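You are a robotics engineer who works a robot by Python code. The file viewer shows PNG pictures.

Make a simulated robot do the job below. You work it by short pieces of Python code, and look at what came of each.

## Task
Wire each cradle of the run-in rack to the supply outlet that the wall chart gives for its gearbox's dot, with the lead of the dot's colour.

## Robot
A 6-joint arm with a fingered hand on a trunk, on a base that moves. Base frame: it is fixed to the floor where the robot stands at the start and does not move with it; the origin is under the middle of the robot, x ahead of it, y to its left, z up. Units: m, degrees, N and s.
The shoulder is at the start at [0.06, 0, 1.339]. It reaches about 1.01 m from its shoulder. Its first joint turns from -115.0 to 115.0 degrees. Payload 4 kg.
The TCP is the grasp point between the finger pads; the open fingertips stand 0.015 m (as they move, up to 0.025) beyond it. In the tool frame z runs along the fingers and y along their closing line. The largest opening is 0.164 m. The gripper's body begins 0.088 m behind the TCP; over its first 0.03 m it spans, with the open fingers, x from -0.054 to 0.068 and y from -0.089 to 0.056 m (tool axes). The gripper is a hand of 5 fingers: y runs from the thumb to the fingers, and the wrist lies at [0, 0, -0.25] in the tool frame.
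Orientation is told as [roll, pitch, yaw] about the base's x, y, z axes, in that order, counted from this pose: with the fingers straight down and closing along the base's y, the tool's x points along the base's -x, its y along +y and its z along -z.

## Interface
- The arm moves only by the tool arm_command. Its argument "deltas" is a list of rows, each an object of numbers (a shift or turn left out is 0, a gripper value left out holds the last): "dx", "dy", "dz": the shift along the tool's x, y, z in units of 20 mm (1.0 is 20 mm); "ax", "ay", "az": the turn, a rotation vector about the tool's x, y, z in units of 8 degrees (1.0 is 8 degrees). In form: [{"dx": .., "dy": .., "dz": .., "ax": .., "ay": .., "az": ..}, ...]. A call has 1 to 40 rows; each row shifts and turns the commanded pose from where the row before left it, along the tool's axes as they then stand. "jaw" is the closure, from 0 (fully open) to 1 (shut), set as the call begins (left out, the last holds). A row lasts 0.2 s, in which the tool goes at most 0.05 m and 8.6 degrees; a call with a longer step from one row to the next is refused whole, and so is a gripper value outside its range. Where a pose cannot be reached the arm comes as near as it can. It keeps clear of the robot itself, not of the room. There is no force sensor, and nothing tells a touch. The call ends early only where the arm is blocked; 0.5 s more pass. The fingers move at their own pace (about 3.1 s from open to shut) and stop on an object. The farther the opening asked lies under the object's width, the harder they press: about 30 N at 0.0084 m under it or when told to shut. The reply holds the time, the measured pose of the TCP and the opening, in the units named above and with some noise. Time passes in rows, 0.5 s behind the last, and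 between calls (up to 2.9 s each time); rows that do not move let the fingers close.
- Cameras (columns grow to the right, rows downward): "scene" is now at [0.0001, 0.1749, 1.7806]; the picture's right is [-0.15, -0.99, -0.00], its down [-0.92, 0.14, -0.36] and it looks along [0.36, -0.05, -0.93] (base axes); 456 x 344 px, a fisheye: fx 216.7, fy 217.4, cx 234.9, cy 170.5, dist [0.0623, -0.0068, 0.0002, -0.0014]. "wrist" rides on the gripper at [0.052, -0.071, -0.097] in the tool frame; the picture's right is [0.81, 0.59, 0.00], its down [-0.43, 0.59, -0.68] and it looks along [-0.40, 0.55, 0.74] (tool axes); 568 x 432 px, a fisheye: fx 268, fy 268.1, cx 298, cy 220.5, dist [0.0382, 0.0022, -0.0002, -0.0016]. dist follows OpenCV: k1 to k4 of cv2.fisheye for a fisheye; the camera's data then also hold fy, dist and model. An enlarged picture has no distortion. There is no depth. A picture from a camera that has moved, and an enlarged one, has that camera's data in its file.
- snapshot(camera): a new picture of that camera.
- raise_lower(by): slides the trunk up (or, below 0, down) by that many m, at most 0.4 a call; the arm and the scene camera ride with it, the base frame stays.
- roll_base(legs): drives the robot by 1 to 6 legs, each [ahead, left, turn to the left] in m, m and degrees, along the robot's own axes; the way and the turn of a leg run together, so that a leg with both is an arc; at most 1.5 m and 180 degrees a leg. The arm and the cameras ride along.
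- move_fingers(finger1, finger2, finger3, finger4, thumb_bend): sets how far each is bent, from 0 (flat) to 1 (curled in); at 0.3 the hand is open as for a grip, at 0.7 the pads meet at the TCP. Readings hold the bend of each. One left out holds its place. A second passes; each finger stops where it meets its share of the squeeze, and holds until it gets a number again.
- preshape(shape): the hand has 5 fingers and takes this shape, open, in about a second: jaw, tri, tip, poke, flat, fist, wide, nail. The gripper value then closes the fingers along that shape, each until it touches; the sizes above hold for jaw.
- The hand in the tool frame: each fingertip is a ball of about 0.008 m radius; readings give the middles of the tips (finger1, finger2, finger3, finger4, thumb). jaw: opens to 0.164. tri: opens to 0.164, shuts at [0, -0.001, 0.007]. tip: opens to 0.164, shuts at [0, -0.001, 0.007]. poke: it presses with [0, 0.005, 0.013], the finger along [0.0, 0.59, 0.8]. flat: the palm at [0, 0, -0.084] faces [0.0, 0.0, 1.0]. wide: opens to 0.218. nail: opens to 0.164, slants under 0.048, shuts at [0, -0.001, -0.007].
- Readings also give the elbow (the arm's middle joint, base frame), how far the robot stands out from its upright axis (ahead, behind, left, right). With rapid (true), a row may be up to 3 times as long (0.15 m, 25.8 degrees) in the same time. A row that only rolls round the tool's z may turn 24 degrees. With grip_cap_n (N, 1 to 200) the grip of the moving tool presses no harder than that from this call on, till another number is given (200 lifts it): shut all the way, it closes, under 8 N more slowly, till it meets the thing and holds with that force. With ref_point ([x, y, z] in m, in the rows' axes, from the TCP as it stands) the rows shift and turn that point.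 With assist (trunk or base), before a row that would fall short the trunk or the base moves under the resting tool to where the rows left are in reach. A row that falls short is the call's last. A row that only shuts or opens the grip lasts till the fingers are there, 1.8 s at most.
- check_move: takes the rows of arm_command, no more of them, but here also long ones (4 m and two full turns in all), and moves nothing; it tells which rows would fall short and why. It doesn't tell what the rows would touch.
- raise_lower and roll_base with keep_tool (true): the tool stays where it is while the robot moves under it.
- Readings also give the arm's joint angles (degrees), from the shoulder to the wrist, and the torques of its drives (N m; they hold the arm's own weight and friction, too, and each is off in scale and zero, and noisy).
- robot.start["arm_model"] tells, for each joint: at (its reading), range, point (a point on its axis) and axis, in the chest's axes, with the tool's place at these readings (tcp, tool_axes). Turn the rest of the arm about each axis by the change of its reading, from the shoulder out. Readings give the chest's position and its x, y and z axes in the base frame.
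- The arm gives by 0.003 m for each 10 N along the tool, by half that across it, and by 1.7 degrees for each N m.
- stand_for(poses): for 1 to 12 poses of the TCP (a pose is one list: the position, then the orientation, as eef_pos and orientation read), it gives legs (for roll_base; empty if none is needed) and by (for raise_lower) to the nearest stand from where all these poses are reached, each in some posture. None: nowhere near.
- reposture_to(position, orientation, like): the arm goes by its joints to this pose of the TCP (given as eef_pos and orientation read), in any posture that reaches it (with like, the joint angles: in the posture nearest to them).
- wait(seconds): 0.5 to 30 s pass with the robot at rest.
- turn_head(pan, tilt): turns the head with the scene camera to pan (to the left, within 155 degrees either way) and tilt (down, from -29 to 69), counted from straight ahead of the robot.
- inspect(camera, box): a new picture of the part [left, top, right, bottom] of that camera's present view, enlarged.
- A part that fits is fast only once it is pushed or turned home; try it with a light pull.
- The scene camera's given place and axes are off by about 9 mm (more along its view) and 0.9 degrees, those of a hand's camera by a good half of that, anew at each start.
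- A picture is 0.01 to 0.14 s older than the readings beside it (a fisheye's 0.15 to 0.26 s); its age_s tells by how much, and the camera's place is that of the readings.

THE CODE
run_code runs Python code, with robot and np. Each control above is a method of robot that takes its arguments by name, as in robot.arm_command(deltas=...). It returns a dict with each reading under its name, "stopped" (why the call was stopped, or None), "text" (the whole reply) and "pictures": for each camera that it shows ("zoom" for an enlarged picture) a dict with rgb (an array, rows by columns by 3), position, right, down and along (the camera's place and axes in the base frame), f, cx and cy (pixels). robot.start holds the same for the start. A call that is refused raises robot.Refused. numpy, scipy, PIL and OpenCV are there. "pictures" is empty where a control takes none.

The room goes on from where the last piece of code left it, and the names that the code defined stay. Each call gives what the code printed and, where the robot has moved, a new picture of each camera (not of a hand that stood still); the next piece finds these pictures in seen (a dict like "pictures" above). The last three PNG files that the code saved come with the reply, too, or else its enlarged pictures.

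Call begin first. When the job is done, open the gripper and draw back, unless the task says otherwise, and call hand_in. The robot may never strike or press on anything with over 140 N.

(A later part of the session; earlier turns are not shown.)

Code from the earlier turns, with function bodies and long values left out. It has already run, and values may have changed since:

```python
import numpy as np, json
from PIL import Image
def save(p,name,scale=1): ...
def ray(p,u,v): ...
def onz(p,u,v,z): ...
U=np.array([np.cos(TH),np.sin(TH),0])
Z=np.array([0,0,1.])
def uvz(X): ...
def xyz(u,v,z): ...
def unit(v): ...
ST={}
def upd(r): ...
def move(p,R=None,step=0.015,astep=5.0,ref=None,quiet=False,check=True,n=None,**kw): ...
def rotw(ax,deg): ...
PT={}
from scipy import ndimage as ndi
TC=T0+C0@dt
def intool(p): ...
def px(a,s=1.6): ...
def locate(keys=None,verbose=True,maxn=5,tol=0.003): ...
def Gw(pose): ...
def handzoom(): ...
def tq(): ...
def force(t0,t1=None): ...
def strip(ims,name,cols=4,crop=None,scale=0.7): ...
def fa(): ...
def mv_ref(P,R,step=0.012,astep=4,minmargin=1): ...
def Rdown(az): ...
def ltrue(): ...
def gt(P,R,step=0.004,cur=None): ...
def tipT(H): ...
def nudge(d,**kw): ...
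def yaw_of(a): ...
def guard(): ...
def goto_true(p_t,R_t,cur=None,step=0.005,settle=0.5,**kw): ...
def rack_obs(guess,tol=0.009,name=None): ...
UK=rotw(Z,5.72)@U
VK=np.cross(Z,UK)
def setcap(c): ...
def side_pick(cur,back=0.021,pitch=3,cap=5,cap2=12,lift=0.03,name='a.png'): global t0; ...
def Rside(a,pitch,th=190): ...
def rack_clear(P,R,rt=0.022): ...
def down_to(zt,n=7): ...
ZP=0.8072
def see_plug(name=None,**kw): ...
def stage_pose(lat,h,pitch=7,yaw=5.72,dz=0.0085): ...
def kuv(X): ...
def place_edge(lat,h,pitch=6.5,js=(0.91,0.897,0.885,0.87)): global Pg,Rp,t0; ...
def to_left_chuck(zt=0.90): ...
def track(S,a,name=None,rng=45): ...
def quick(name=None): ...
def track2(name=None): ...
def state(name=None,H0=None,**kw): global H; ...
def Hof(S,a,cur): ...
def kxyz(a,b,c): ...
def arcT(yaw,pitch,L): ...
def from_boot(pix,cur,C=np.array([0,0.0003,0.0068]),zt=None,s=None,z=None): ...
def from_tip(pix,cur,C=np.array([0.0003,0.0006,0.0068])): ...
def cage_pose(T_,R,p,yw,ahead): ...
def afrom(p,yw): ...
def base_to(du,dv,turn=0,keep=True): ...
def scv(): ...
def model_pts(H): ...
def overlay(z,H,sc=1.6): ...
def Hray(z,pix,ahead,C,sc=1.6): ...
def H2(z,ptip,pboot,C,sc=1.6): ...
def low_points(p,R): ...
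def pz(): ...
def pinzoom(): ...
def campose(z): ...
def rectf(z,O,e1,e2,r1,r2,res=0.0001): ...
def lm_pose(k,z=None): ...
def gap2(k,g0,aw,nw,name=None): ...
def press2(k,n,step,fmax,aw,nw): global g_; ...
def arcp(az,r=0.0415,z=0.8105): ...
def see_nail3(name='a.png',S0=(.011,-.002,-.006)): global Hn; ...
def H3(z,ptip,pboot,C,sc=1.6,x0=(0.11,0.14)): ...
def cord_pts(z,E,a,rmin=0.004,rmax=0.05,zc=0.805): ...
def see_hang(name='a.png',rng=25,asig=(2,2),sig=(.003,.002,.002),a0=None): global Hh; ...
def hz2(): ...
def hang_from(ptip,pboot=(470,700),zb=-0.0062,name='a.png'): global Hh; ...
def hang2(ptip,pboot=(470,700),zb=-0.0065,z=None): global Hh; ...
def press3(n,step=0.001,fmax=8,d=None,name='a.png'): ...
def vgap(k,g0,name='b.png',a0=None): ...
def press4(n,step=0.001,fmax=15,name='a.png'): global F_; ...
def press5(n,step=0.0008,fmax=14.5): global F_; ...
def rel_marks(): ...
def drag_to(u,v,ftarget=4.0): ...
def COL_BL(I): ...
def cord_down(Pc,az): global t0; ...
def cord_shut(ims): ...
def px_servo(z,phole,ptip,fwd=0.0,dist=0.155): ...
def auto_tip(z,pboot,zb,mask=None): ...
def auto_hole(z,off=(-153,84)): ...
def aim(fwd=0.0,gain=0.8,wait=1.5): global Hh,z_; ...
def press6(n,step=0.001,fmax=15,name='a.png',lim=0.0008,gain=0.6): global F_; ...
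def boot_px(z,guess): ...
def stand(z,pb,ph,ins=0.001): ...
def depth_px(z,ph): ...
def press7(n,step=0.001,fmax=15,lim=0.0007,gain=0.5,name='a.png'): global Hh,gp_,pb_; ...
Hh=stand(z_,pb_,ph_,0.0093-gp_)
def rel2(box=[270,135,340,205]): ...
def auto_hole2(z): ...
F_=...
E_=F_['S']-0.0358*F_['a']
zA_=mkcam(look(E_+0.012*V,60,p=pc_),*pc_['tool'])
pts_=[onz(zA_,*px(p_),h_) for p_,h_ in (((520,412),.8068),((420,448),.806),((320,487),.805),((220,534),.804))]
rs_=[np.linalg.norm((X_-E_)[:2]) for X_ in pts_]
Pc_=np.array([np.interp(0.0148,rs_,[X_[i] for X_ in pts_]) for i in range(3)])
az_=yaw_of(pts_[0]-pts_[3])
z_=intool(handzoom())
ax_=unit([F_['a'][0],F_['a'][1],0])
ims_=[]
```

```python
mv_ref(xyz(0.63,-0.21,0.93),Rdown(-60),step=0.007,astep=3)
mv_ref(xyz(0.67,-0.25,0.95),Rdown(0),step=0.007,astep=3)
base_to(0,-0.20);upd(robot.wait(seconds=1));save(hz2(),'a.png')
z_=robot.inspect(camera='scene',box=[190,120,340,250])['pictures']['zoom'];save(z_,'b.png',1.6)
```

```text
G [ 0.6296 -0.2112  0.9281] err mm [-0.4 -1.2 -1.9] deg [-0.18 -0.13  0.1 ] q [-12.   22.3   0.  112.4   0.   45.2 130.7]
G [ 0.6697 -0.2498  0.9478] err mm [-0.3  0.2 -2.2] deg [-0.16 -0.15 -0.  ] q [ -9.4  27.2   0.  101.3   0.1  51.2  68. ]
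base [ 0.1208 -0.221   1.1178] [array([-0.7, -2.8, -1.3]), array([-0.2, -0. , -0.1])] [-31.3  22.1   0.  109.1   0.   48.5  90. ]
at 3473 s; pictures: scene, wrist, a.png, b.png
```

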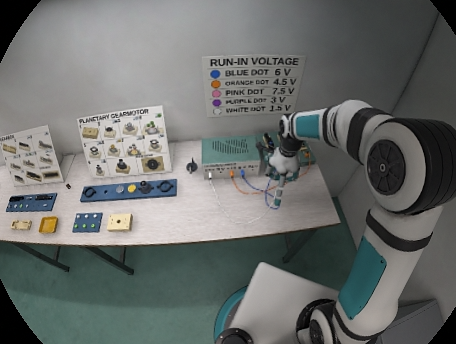

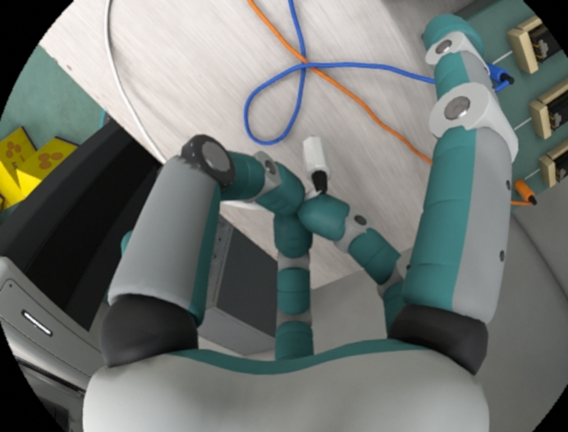

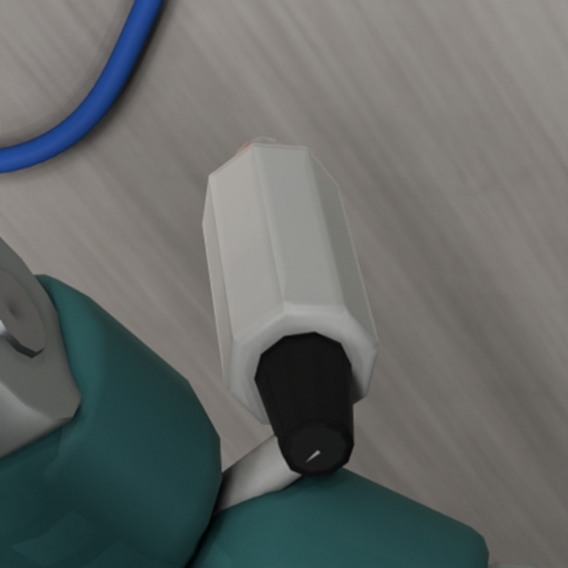

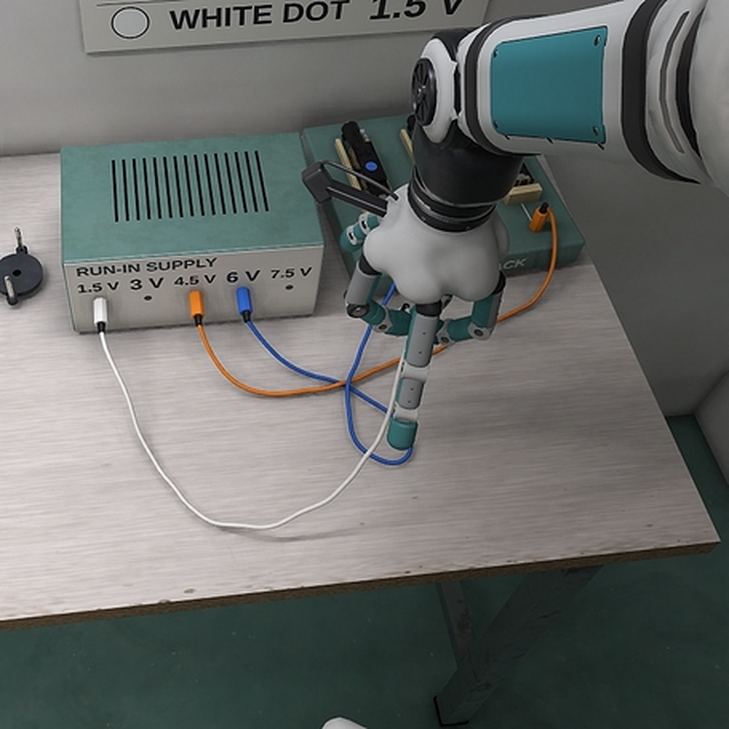

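```python
kk='r2';G=np.array([0.017,-0.003,0.039]);Rh=Rdown(12)
mv_ref(xyz(0.72,-0.34,0.905),Rh,step=0.006,astep=2)
mv_ref(xyz(0.79,-0.373,0.885),Rh,step=0.005)
Rh=rotw(U,-8)@Rdown(12)
mv_ref(PT['r2']+0.018*Z-0.014*UK,Rh,step=0.004,astep=1.0);upd(robot.wait(seconds=3))
HB2=[270,120,360,210];ims_=[]
for i_ in range(3): upd(robot.wait(seconds=0.55));ims_.append(hz2())
strip(ims_,'b.png',cols=3,scale=0.7);z_=intool(ims_[-1]);save(z_,'a.png',1.6);KEYS=['r2','s5'];pc_=locate()
print([kuv(ST['p']+ST['R']@f_) for f_ in np.array(ST['r']['fingertips'])])
```

```text
G [ 0.7211 -0.3381  0.9038] err mm [ 1.   2.  -1.2] deg [-0.01 -0.1  -0.4 ] q [-21.6  27.6   0.  100.3   0.2  51.9  68.3]
G [ 0.7915 -0.3701  0.8845] err mm [ 1.4  3.  -0.5] deg [-0.01 -0.1  -0.4 ] q [-19.8  39.8   0.   83.4   0.2  56.6  66.5]
G [ 0.8282 -0.3703  0.8561] err mm [ 2.5  1.6 -0.3] deg [-0.07  0.05 -0.28] q [-24.1  46.7   0.   76.   -9.5  56.4  76. ]
locate ['r2'] corr mm [-0.48  1.1  -0.63] deg [0.01  0.003 0.004] res 0.2
[array([91.1, 40.6, 47.4]), array([ 6.8, -4.8, 62.8]), array([-4.9, -3.9, 63.6]), array([-102.7,   24. ,   55.8]), array([ 0.1,  9.6, 62.7])]
at 3492 s; pictures: scene, wrist, b.png, a.png
```

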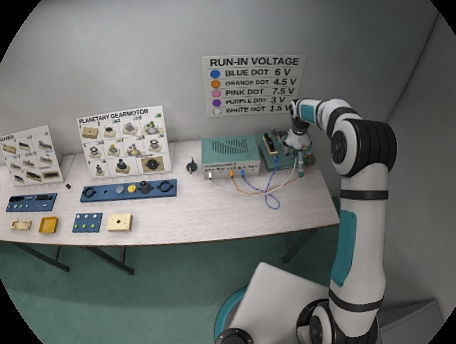

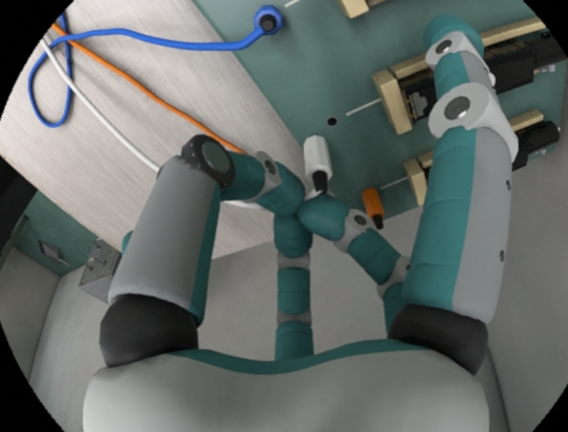

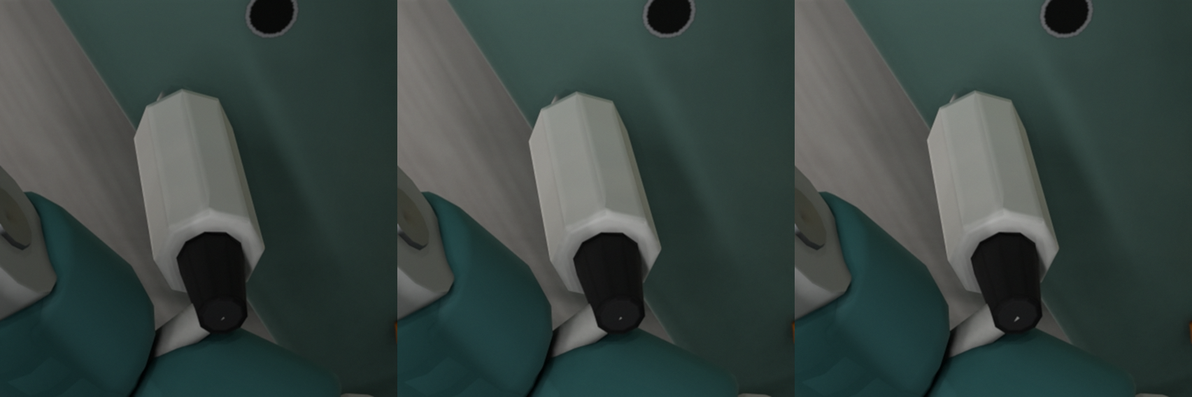

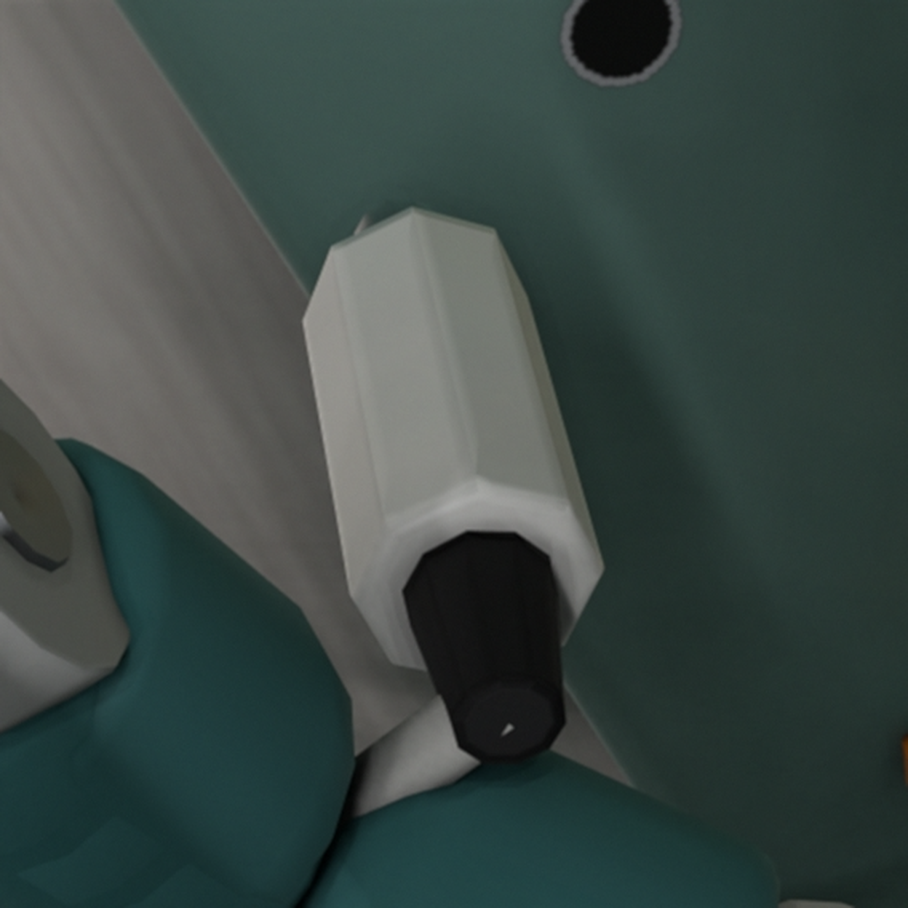

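```python
PB=(509,720);ZB=-0.0055
z_=hang2((402,222),PB,zb=ZB,z=z_);G=tipT(Hh);rayw=Rh@unit(G-TC)
cur=gt(PT['r2']+0.010*Z-0.007*UK,Rh,step=0.002)
KEYS=['s5'];P_=PT['r2']-0.0065*rayw;move(ST['cp_']+(P_-Gw(cur)),step=0.0015,quiet=True);upd(robot.wait(seconds=2.5))
def COL_WH(I):
    m=(I[...,0]>0.86*I[...,1])&(I.mean(2)>78);m[:,:150]=False;m[:,400:]=False;m[:75,330:]=False;return m
COL=COL_WH
z_=intool(hz2());Hh,pt_=auto_tip(z_,PB,ZB);print(pt_,auto_hole(z_));overlay(z_,Hh).save('a.png');Image.fromarray((COL(np.asarray(z_['rgb']).astype(float))*255).astype(np.uint8)).save('b.png')
```

```text
tip [15.4 -7.  39.3] lean [-2.2 -1.7]
ring [ 832.3 -370.   849. ] want [ 832.6 -371.1  848.4]
[423.9108 197.1903] [329.9091 398.1818]
at 3500 s; pictures: scene, wrist, a.png, b.png
```

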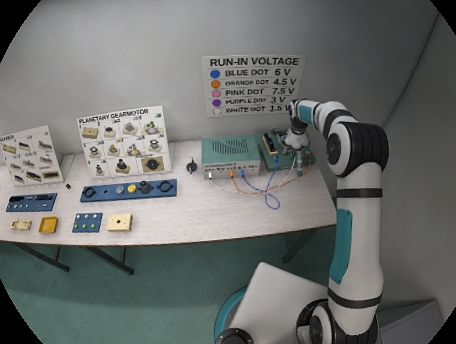

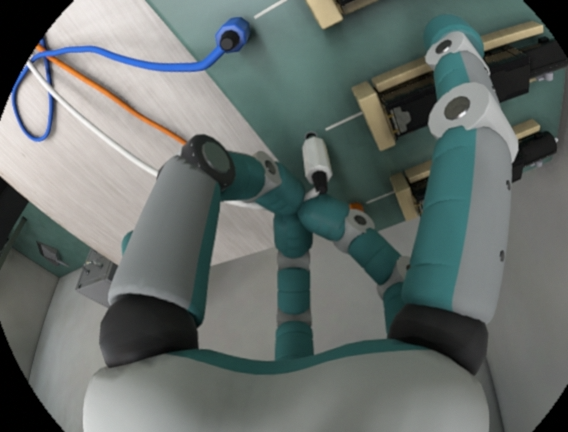

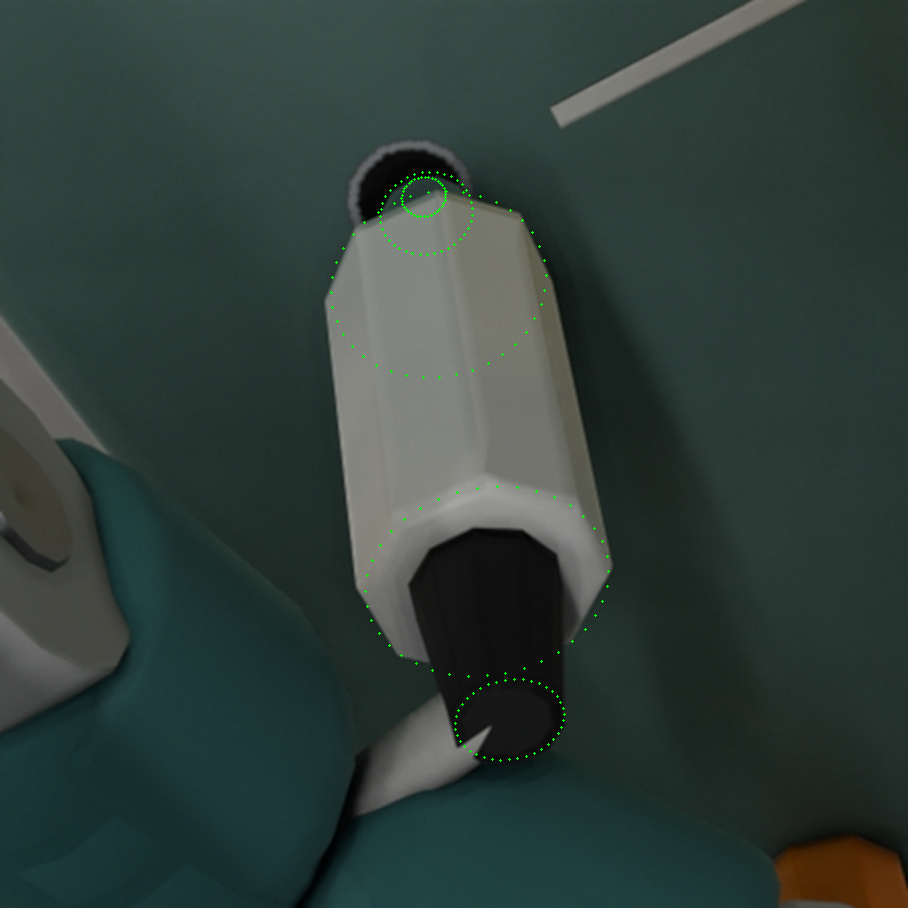

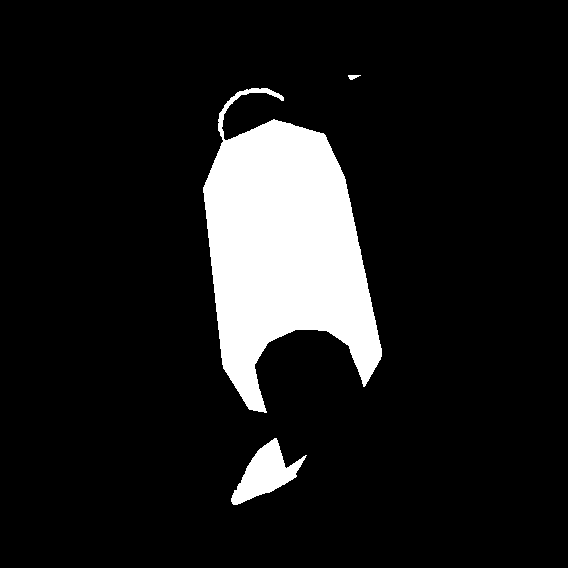

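```python
def line_end(z):
    I=np.asarray(z['rgb']).astype(float);g=I.mean(2);w=(g>np.median(g)*1.45)&(np.abs(I[...,0]-I[...,2])<25)&(I[...,0]>0.92*I[...,1]);w[300:]=False
    lab,n=ndi.label(ndi.binary_opening(w,iterations=2));best=None
    for i in range(1,n+1):
        wy,wx=np.nonzero(lab==i)
        if len(wx)<150 or wx.min()<270: continue
        ev=np.linalg.eigvalsh(np.cov(wx,wy))
        if ev[0]<45 and (best is None or wx.min()<best[0].min()): best=(wx,wy)
    wx,wy=best;s=wx*0.9-wy*0.44;e=s<s.min()+3;return np.array([wx[e].mean(),wy[e].mean()])
def auto_hole(z,off=(-151,83)): return (line_end(z)+.5)*1.6+off
auto_hole2=line_end
print(auto_hole(z_));ims_=[];t0=tq()
for f_ in (0,0.0013,0.0013):
    aim(fwd=f_,gain=0.6,wait=1.0);ims_.append(hz2());G=tipT(Hh);print('   ',kuv(Gw(ltrue())),force(t0).round(1))
strip(ims_,'a.png',cols=3,scale=0.8)
```

```text
[407.1209 199.893 ]
tip [424. 197.] hole [407. 200.] lean [ 0.  -0.4] shift [-0.6  0.1 -0. ]
    [29.2  3.2  5.8] [-0.   0.1  0.2]
tip [423. 193.] hole [420. 206.] lean [ 0.1 -0. ] shift [-0.4 -1.  -0.9]
    [28.5  2.4  4.9] [ 0.2 -0.1  0.1]
tip [421. 189.] hole [424. 194.] lean [0.1 0.3] shift [-0.1 -0.8 -1. ]
    [28.9  2.1  4. ] [ 0.1 -0.1  0.3]
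at 3505 s; pictures: scene, wrist, a.png
```

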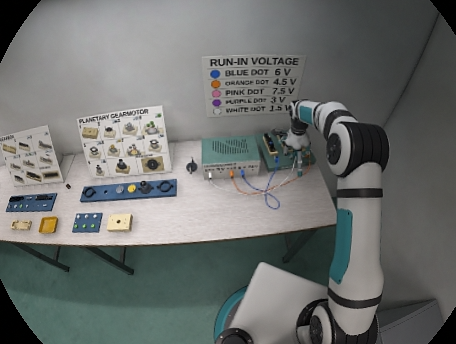

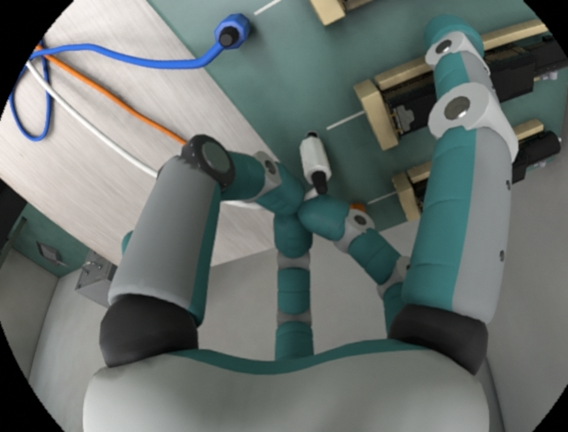

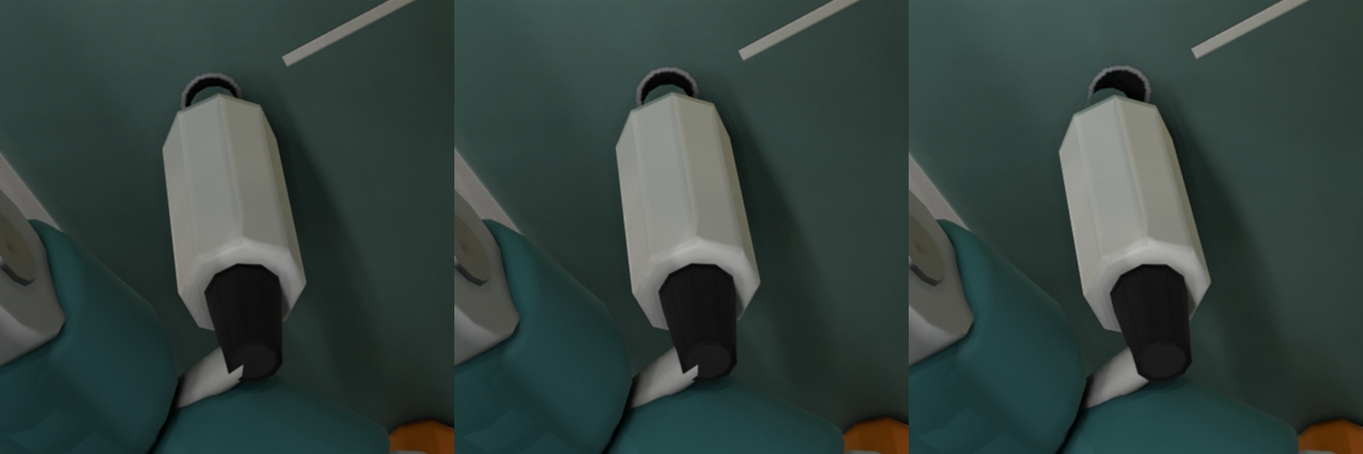

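```python
ims_=[]
for f_ in (0,0.0012,0.0012,0.0012):
    aim(fwd=f_,gain=0.5,wait=0.6);ims_.append(hz2());G=tipT(Hh);print('   ',kuv(Gw(ltrue())),force(t0).round(1))
for i_ in range(2):
    nudge(-0.001*Z);ims_.append(hz2());print('   ',kuv(Gw(ltrue())),force(t0).round(1))
strip(ims_,'a.png',cols=3,scale=0.8)
```

```text
tip [394. 196.] hole [421. 189.] lean [-2.   0.7] shift [ 0.8 -0.1 -0. ]
    [27.2  2.5  3.9] [0.1 0.2 0.2]
tip [424. 194.] hole [422. 190.] lean [ 0.1 -0.2] shift [-0.2 -0.5 -1.1]
    [28.9  1.7  3.9] [-0.   0.1  0. ]
tip [424. 193.] hole [421. 190.] lean [ 0.2 -0.1] shift [-0.2 -0.5 -1.1]
    [29.7  0.8  2.7] [ 0.   0.  -0.1]
tip [416. 180.] hole [415. 195.] lean [0.  1.2] shift [-0.3 -0.9 -0.8]
    [28.1  0.5  0.6] [0.  0.  0.2]
    [28.9  0.7 -1. ] [-0.2  0.1  0. ]
    [28.9  0.7 -0.9] [ 0.  -0.1  0.2]
at 3511 s; pictures: scene, wrist, a.png
```

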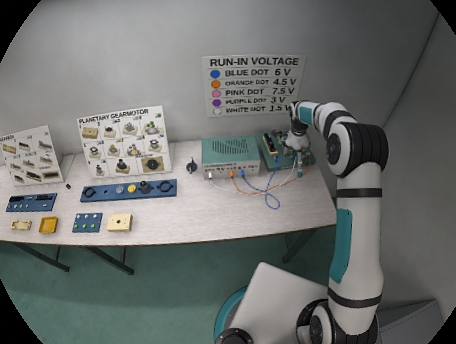

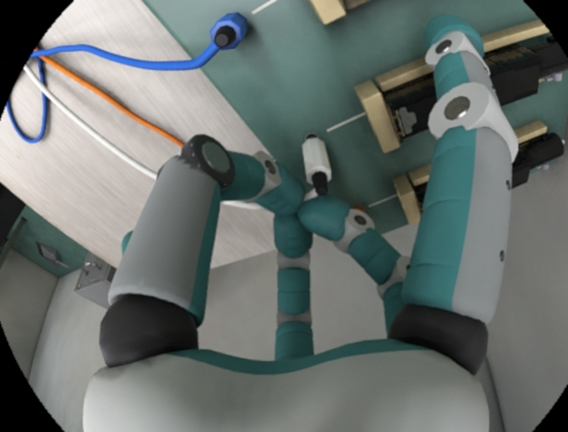

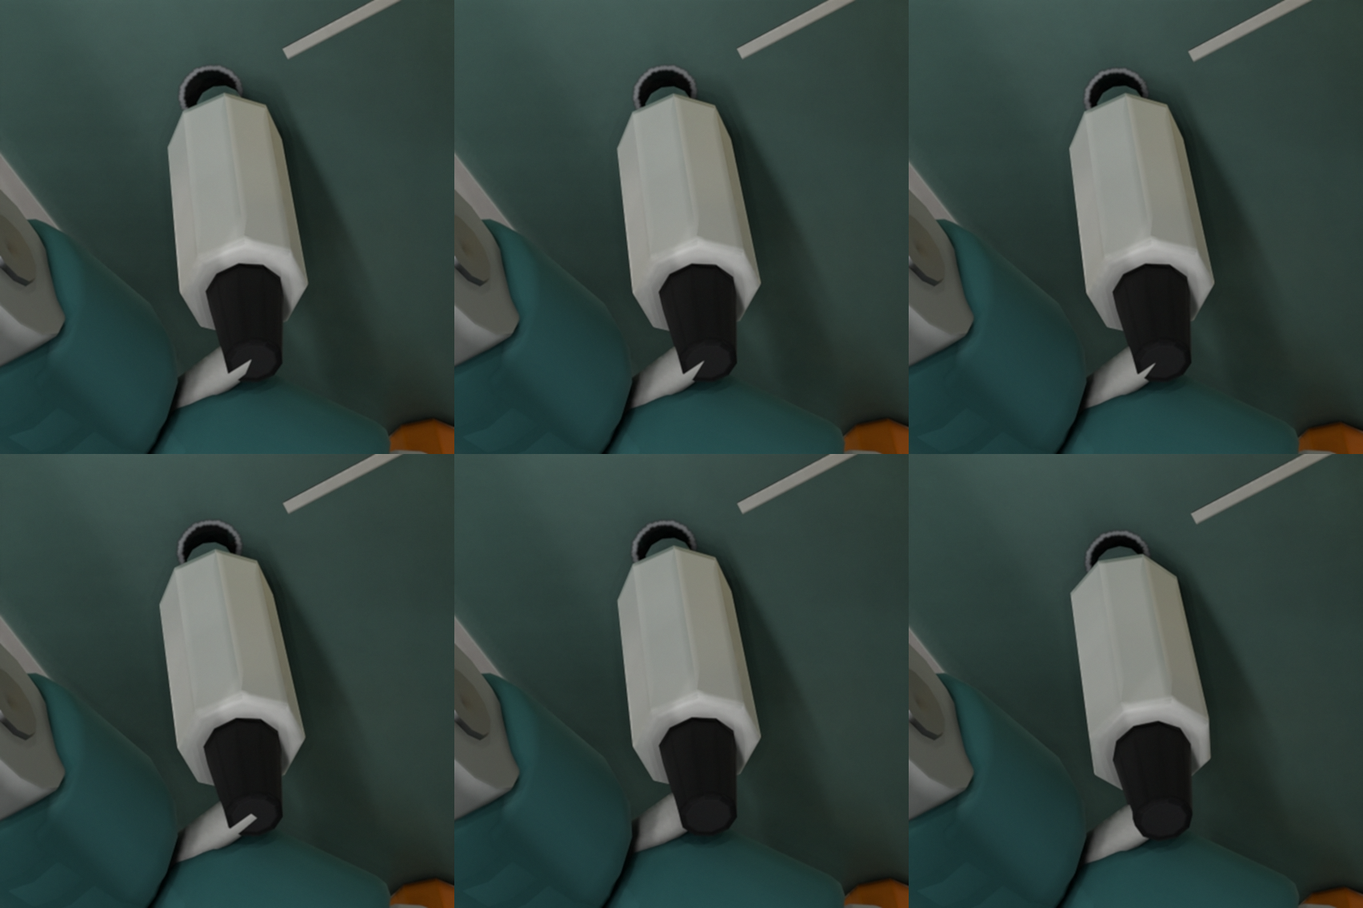

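```python
HB2=[270,126,360,216];OFF=(-156,85);z_=intool(hz2());ph_=auto_hole(z_,OFF);pb_=boot_px(z_,(509,665));print(ph_,pb_,depth_px(z_,ph_));Hh=stand(z_,pb_,ph_)
press7(7,fmax=6)
```

```text
[417.3156 148.9111] [508.7333 670.4   ] 0.008745169748852777
boot [15.6 -1.2 -5.4] top leans [ 0.3 -0.1] f2/thumb (radius, above rear face) [(np.float64(12.5), np.float64(10.9)), (np.float64(16.4), np.float64(10.6))]
F [-0.1  0.3  0.8] gap 8.9 boot [16.  -2.  -6.7] top leans [-0.4  0.4] f2/thumb (radius, above rear face) [(np.float64(13.9), np.float64(11.2)), (np.float64(16.4), np.float64(9.6))]
F [-0.2  0.1  0.6] gap 8.9 boot [16.2 -2.5 -8.3] top leans [-0.6  0.6] f2/thumb (radius, above rear face) [(np.float64(14.6), np.float64(9.6)), (np.float64(16.5), np.float64(8.1))]
F [-0.3  0.1  1.3] gap 8.6 boot [16.  -2.1 -8.9] top leans [0.  0.5] f2/thumb (radius, above rear face) [(np.float64(14.2), np.float64(9.0)), (np.float64(16.3), np.float64(7.4))]
F [-0.1 -0.1  0.8] gap 8.8 boot [15.7 -1.7 -9.5] top leans [-0.1  0. ] f2/thumb (radius, above rear face) [(np.float64(13.9), np.float64(8.3)), (np.float64(16.2), np.float64(6.7))]
F [-0.1  0.3  1.3] gap 8.9 boot [ 15.   -0.5 -10.3] top leans [ 0.2 -0.9] f2/thumb (radius, above rear face) [(np.float64(12.8), np.float64(7.6)), (np.float64(15.9), np.float64(5.6))]
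F [-0.1 -0.   1.7] gap 9.0 boot [ 15.2  -1.1 -11.9] top leans [-0.5 -0.6] f2/thumb (radius, above rear face) [(np.float64(13.4), np.float64(6.1)), (np.float64(15.9), np.float64(4.3))]
F [-0.   0.   1.7] gap 8.8 boot [ 15.   -1.1 -12.2] top leans [-0.4 -0.4] f2/thumb (radius, above rear face) [(np.float64(13.3), np.float64(5.7)), (np.float64(15.8), np.float64(4.0))]
[[94, -30, 3], [5, 7, -6], [-6, 6, -5], [-100, -33, 0], [0, -7, -6]] [104.6  34.2  22.7]
at 3515 s; pictures: scene, wrist, a.png, b.png
```

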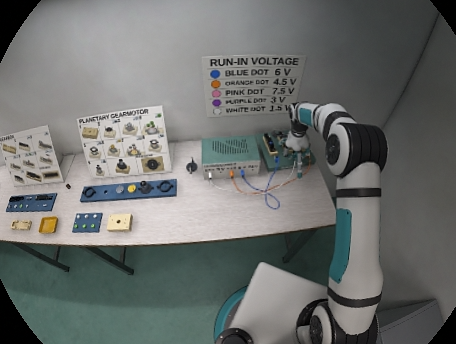

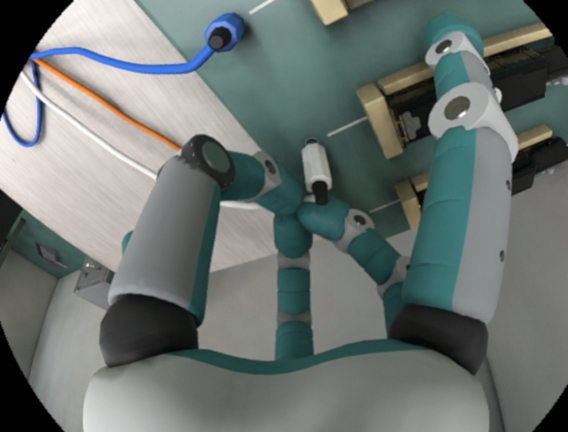

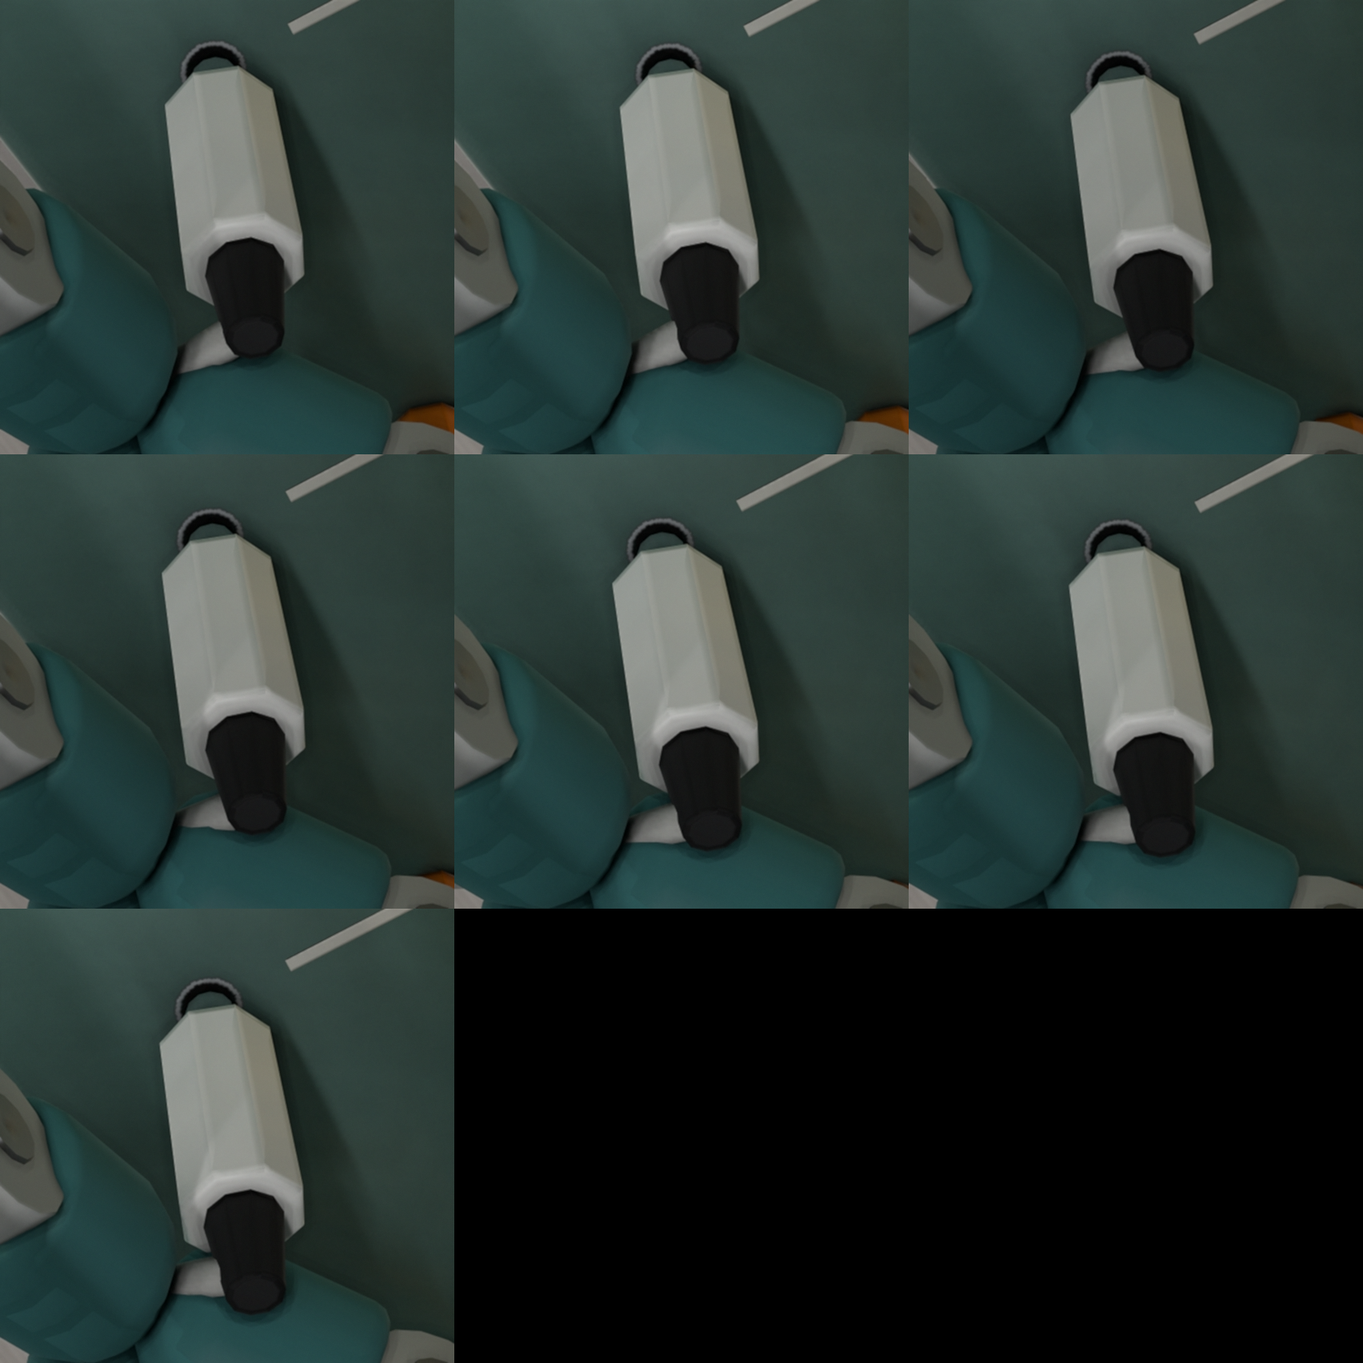

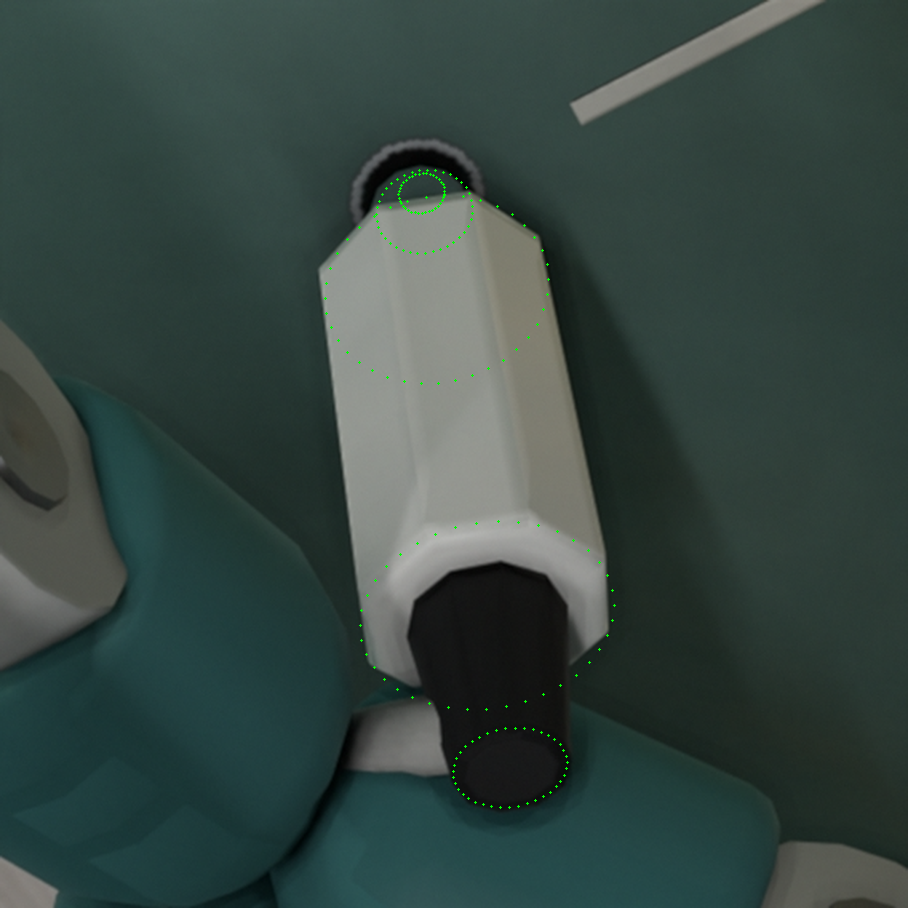

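```python
Gp_=Hh['S']-0.033*Hh['a'];P_=ST['cp_']+ST['cR_']@Gp_;R_=rotw(VK,-6)@ST['cR_']
move(P_-R_@Gp_,R_,step=0.001,astep=0.7,ref=Gp_,quiet=True);setcap(15);upd(robot.wait(seconds=0.5));print(force(t0).round(1),kuv(ST['p']+ST['R']@np.array(ST['r']['fingertips'])[0]))
HB2=[268,132,358,222];OFF=(-163,92);z_=intool(hz2());ph_=auto_hole(z_,OFF);pb_=boot_px(z_,(530,705));print(ph_,pb_,depth_px(z_,ph_));Hh=stand(z_,pb_,ph_)
press7(6,fmax=8)
```

```text
[-0.7  0.   2.5] [100.   33.2  27.6]
[385.1524 174.0571] [516.  708.8] 0.008607025697879418
boot [ 14.6  -1.8 -12.6] top leans [-2.2  0.3] f2/thumb (radius, above rear face) [(np.float64(14.0), np.float64(4.6)), (np.float64(14.7), np.float64(2.6))]
F [-1.  -0.   3.3] gap 8.1 boot [ 14.4  -1.7 -13.1] top leans [-0.7  0.8] f2/thumb (radius, above rear face) [(np.float64(13.7), np.float64(3.8)), (np.float64(14.3), np.float64(1.7))]
F [-0.9 -0.1  4.3] gap 8.4 boot [ 15.   -2.7 -15.1] top leans [-0.4  0.8] f2/thumb (radius, above rear face) [(np.float64(13.2), np.float64(2.2)), (np.float64(14.3), np.float64(-0.2))]
F [-1.2  0.   4.5] gap 8.5 boot [ 14.8  -3.1 -16. ] top leans [-0.7  0.4] f2/thumb (radius, above rear face) [(np.float64(14.3), np.float64(1.1)), (np.float64(14.1), np.float64(-1.0))]
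F [-1.  -0.2  4.8] gap 8.3 boot [ 14.5  -2.2 -15.2] top leans [ 1.2 -0.7] f2/thumb (radius, above rear face) [(np.float64(13.4), np.float64(1.8)), (np.float64(13.6), np.float64(-0.8))]
F [-1.3 -0.3  5.4] gap 8.0 boot [ 14.3  -2.3 -15.3] top leans [ 0.1 -0.1] f2/thumb (radius, above rear face) [(np.float64(13.4), np.float64(1.7)), (np.float64(13.7), np.float64(-0.6))]
F [-0.9 -0.6  6.4] gap 7.7 boot [ 14.3  -2.7 -16.8] top leans [-1.2  0. ] f2/thumb (radius, above rear face) [(np.float64(13.8), np.float64(0.5)), (np.float64(13.6), np.float64(-1.7))]
[[88, -29, 6], [4, 5, -7], [-6, 6, -5], [-96, -31, 3], [0, -7, -6]] [102.3  31.1  23.5]
at 3522 s; pictures: scene, wrist, a.png, b.png
```

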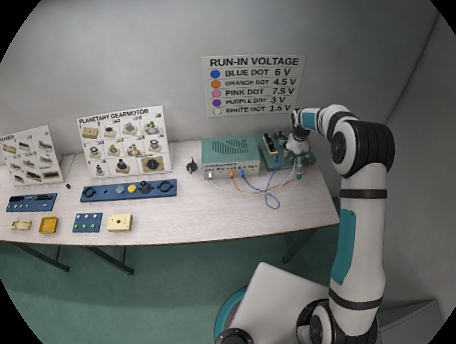

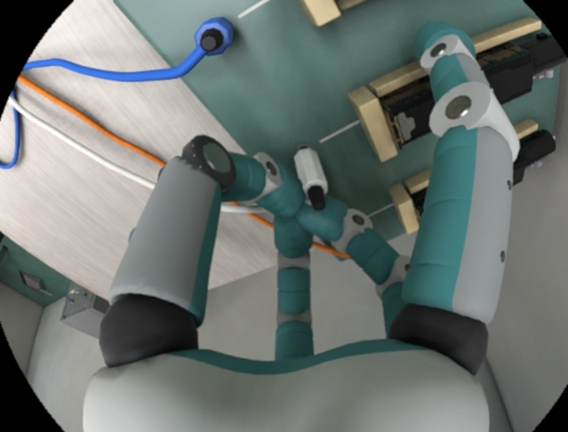

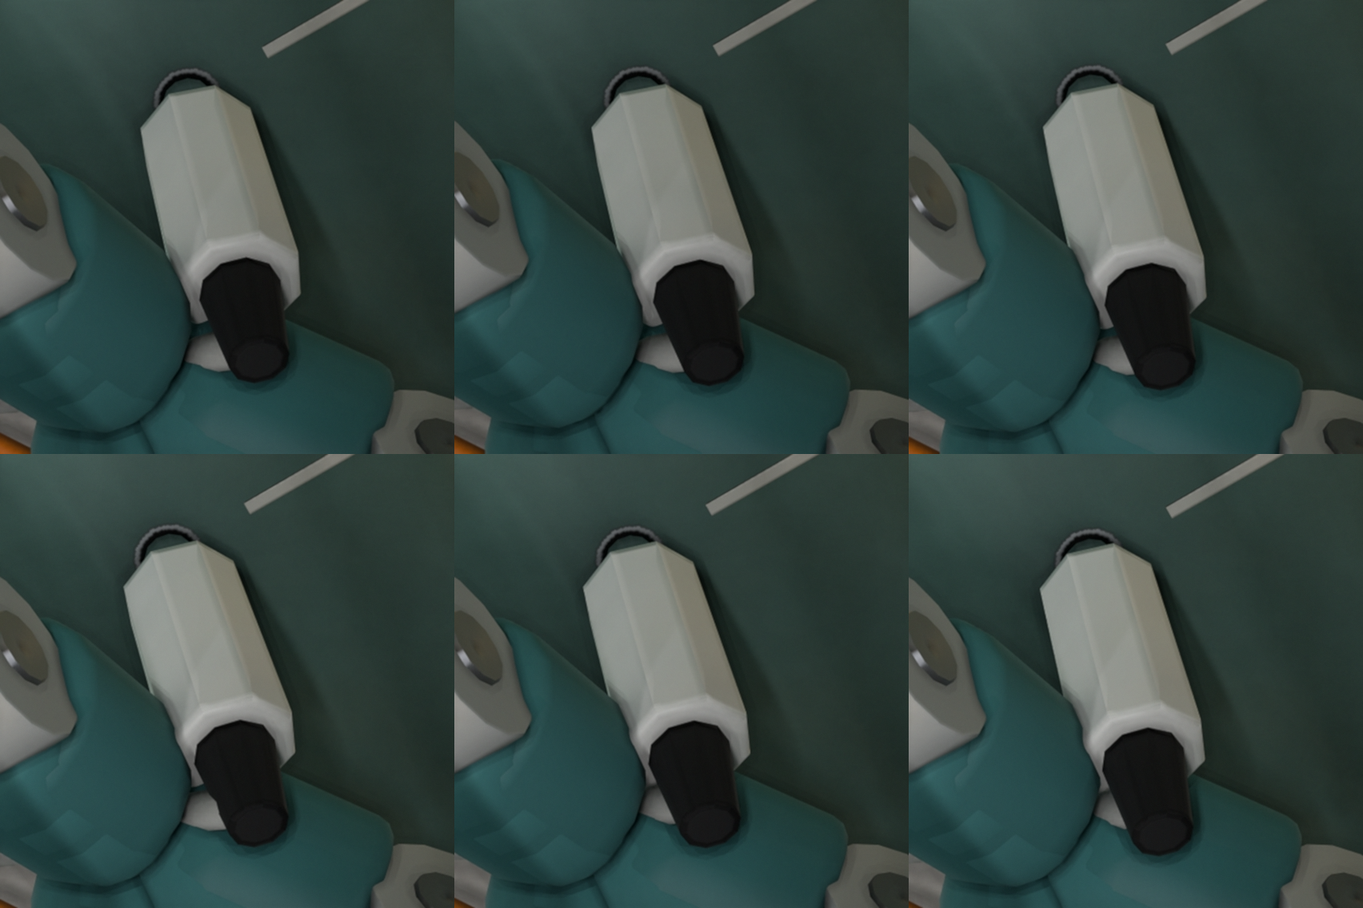

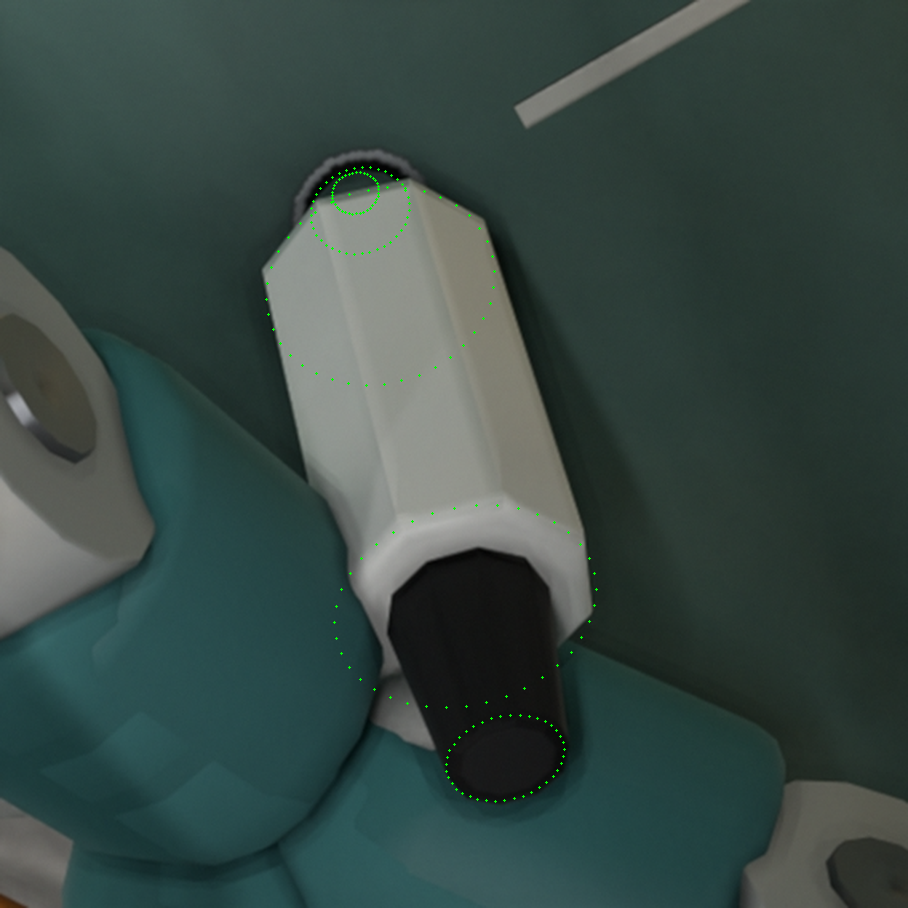

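```python
HB2=[268,135,358,225];pb_=pb_-[0,30];press7(8,fmax=13.5)
```

```text
F [-1.5 -0.6  6.9] gap 7.2 boot [ 14.7  -3.2 -17.5] top leans [0.1 0.6] f2/thumb (radius, above rear face) [(np.float64(14.2), np.float64(-0.5)), (np.float64(13.6), np.float64(-2.7))]
F [-1.8 -0.3  7.6] gap 6.4 boot [ 14.1  -2.6 -17.2] top leans [-0.3  0.7] f2/thumb (radius, above rear face) [(np.float64(13.4), np.float64(-0.2)), (np.float64(13.2), np.float64(-2.3))]
F [-1.9 -0.6  7.8] gap 6.2 boot [ 14.   -2.7 -18.2] top leans [-0.8  0.9] f2/thumb (radius, above rear face) [(np.float64(13.5), np.float64(-1.1)), (np.float64(13.1), np.float64(-3.2))]
F [-2.2 -0.7  8.4] gap 6.7 boot [ 13.9  -2.8 -19.3] top leans [-2.3  0.5] f2/thumb (radius, above rear face) [(np.float64(13.8), np.float64(-1.9)), (np.float64(13.3), np.float64(-3.9))]
F [-1.5 -1.   8.2] gap 6.4 boot [ 13.6  -2.2 -19.2] top leans [-1.6  0.2] f2/thumb (radius, above rear face) [(np.float64(13.1), np.float64(-1.9)), (np.float64(12.9), np.float64(-4.0))]
F [-1.5 -1.1  8.4] gap 6.1 boot [ 13.9  -2.1 -19. ] top leans [ 0.6 -0.1] f2/thumb (radius, above rear face) [(np.float64(13.2), np.float64(-1.2)), (np.float64(13.1), np.float64(-5.1))]
F [-2.2 -0.5 10.4] gap 5.8 boot [ 13.9  -1.7 -18.9] top leans [ 1.9 -0.5] f2/thumb (radius, above rear face) [(np.float64(12.8), np.float64(-1.3)), (np.float64(13.0), np.float64(-4.4))]
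F [-2.4 -1.1 10.4] gap 6.1 boot [ 13.7  -1.5 -20.2] top leans [ 0.7 -1.2] f2/thumb (radius, above rear face) [(np.float64(12.9), np.float64(-2.3)), (np.float64(13.0), np.float64(-5.4))]
[[88, -29, 6], [4, 6, -7], [-6, 7, -6], [-96, -32, 3], [0, -6, -7]] [102.5  30.2  17.8]
at 3526 s; pictures: scene, wrist, a.png, b.png
```

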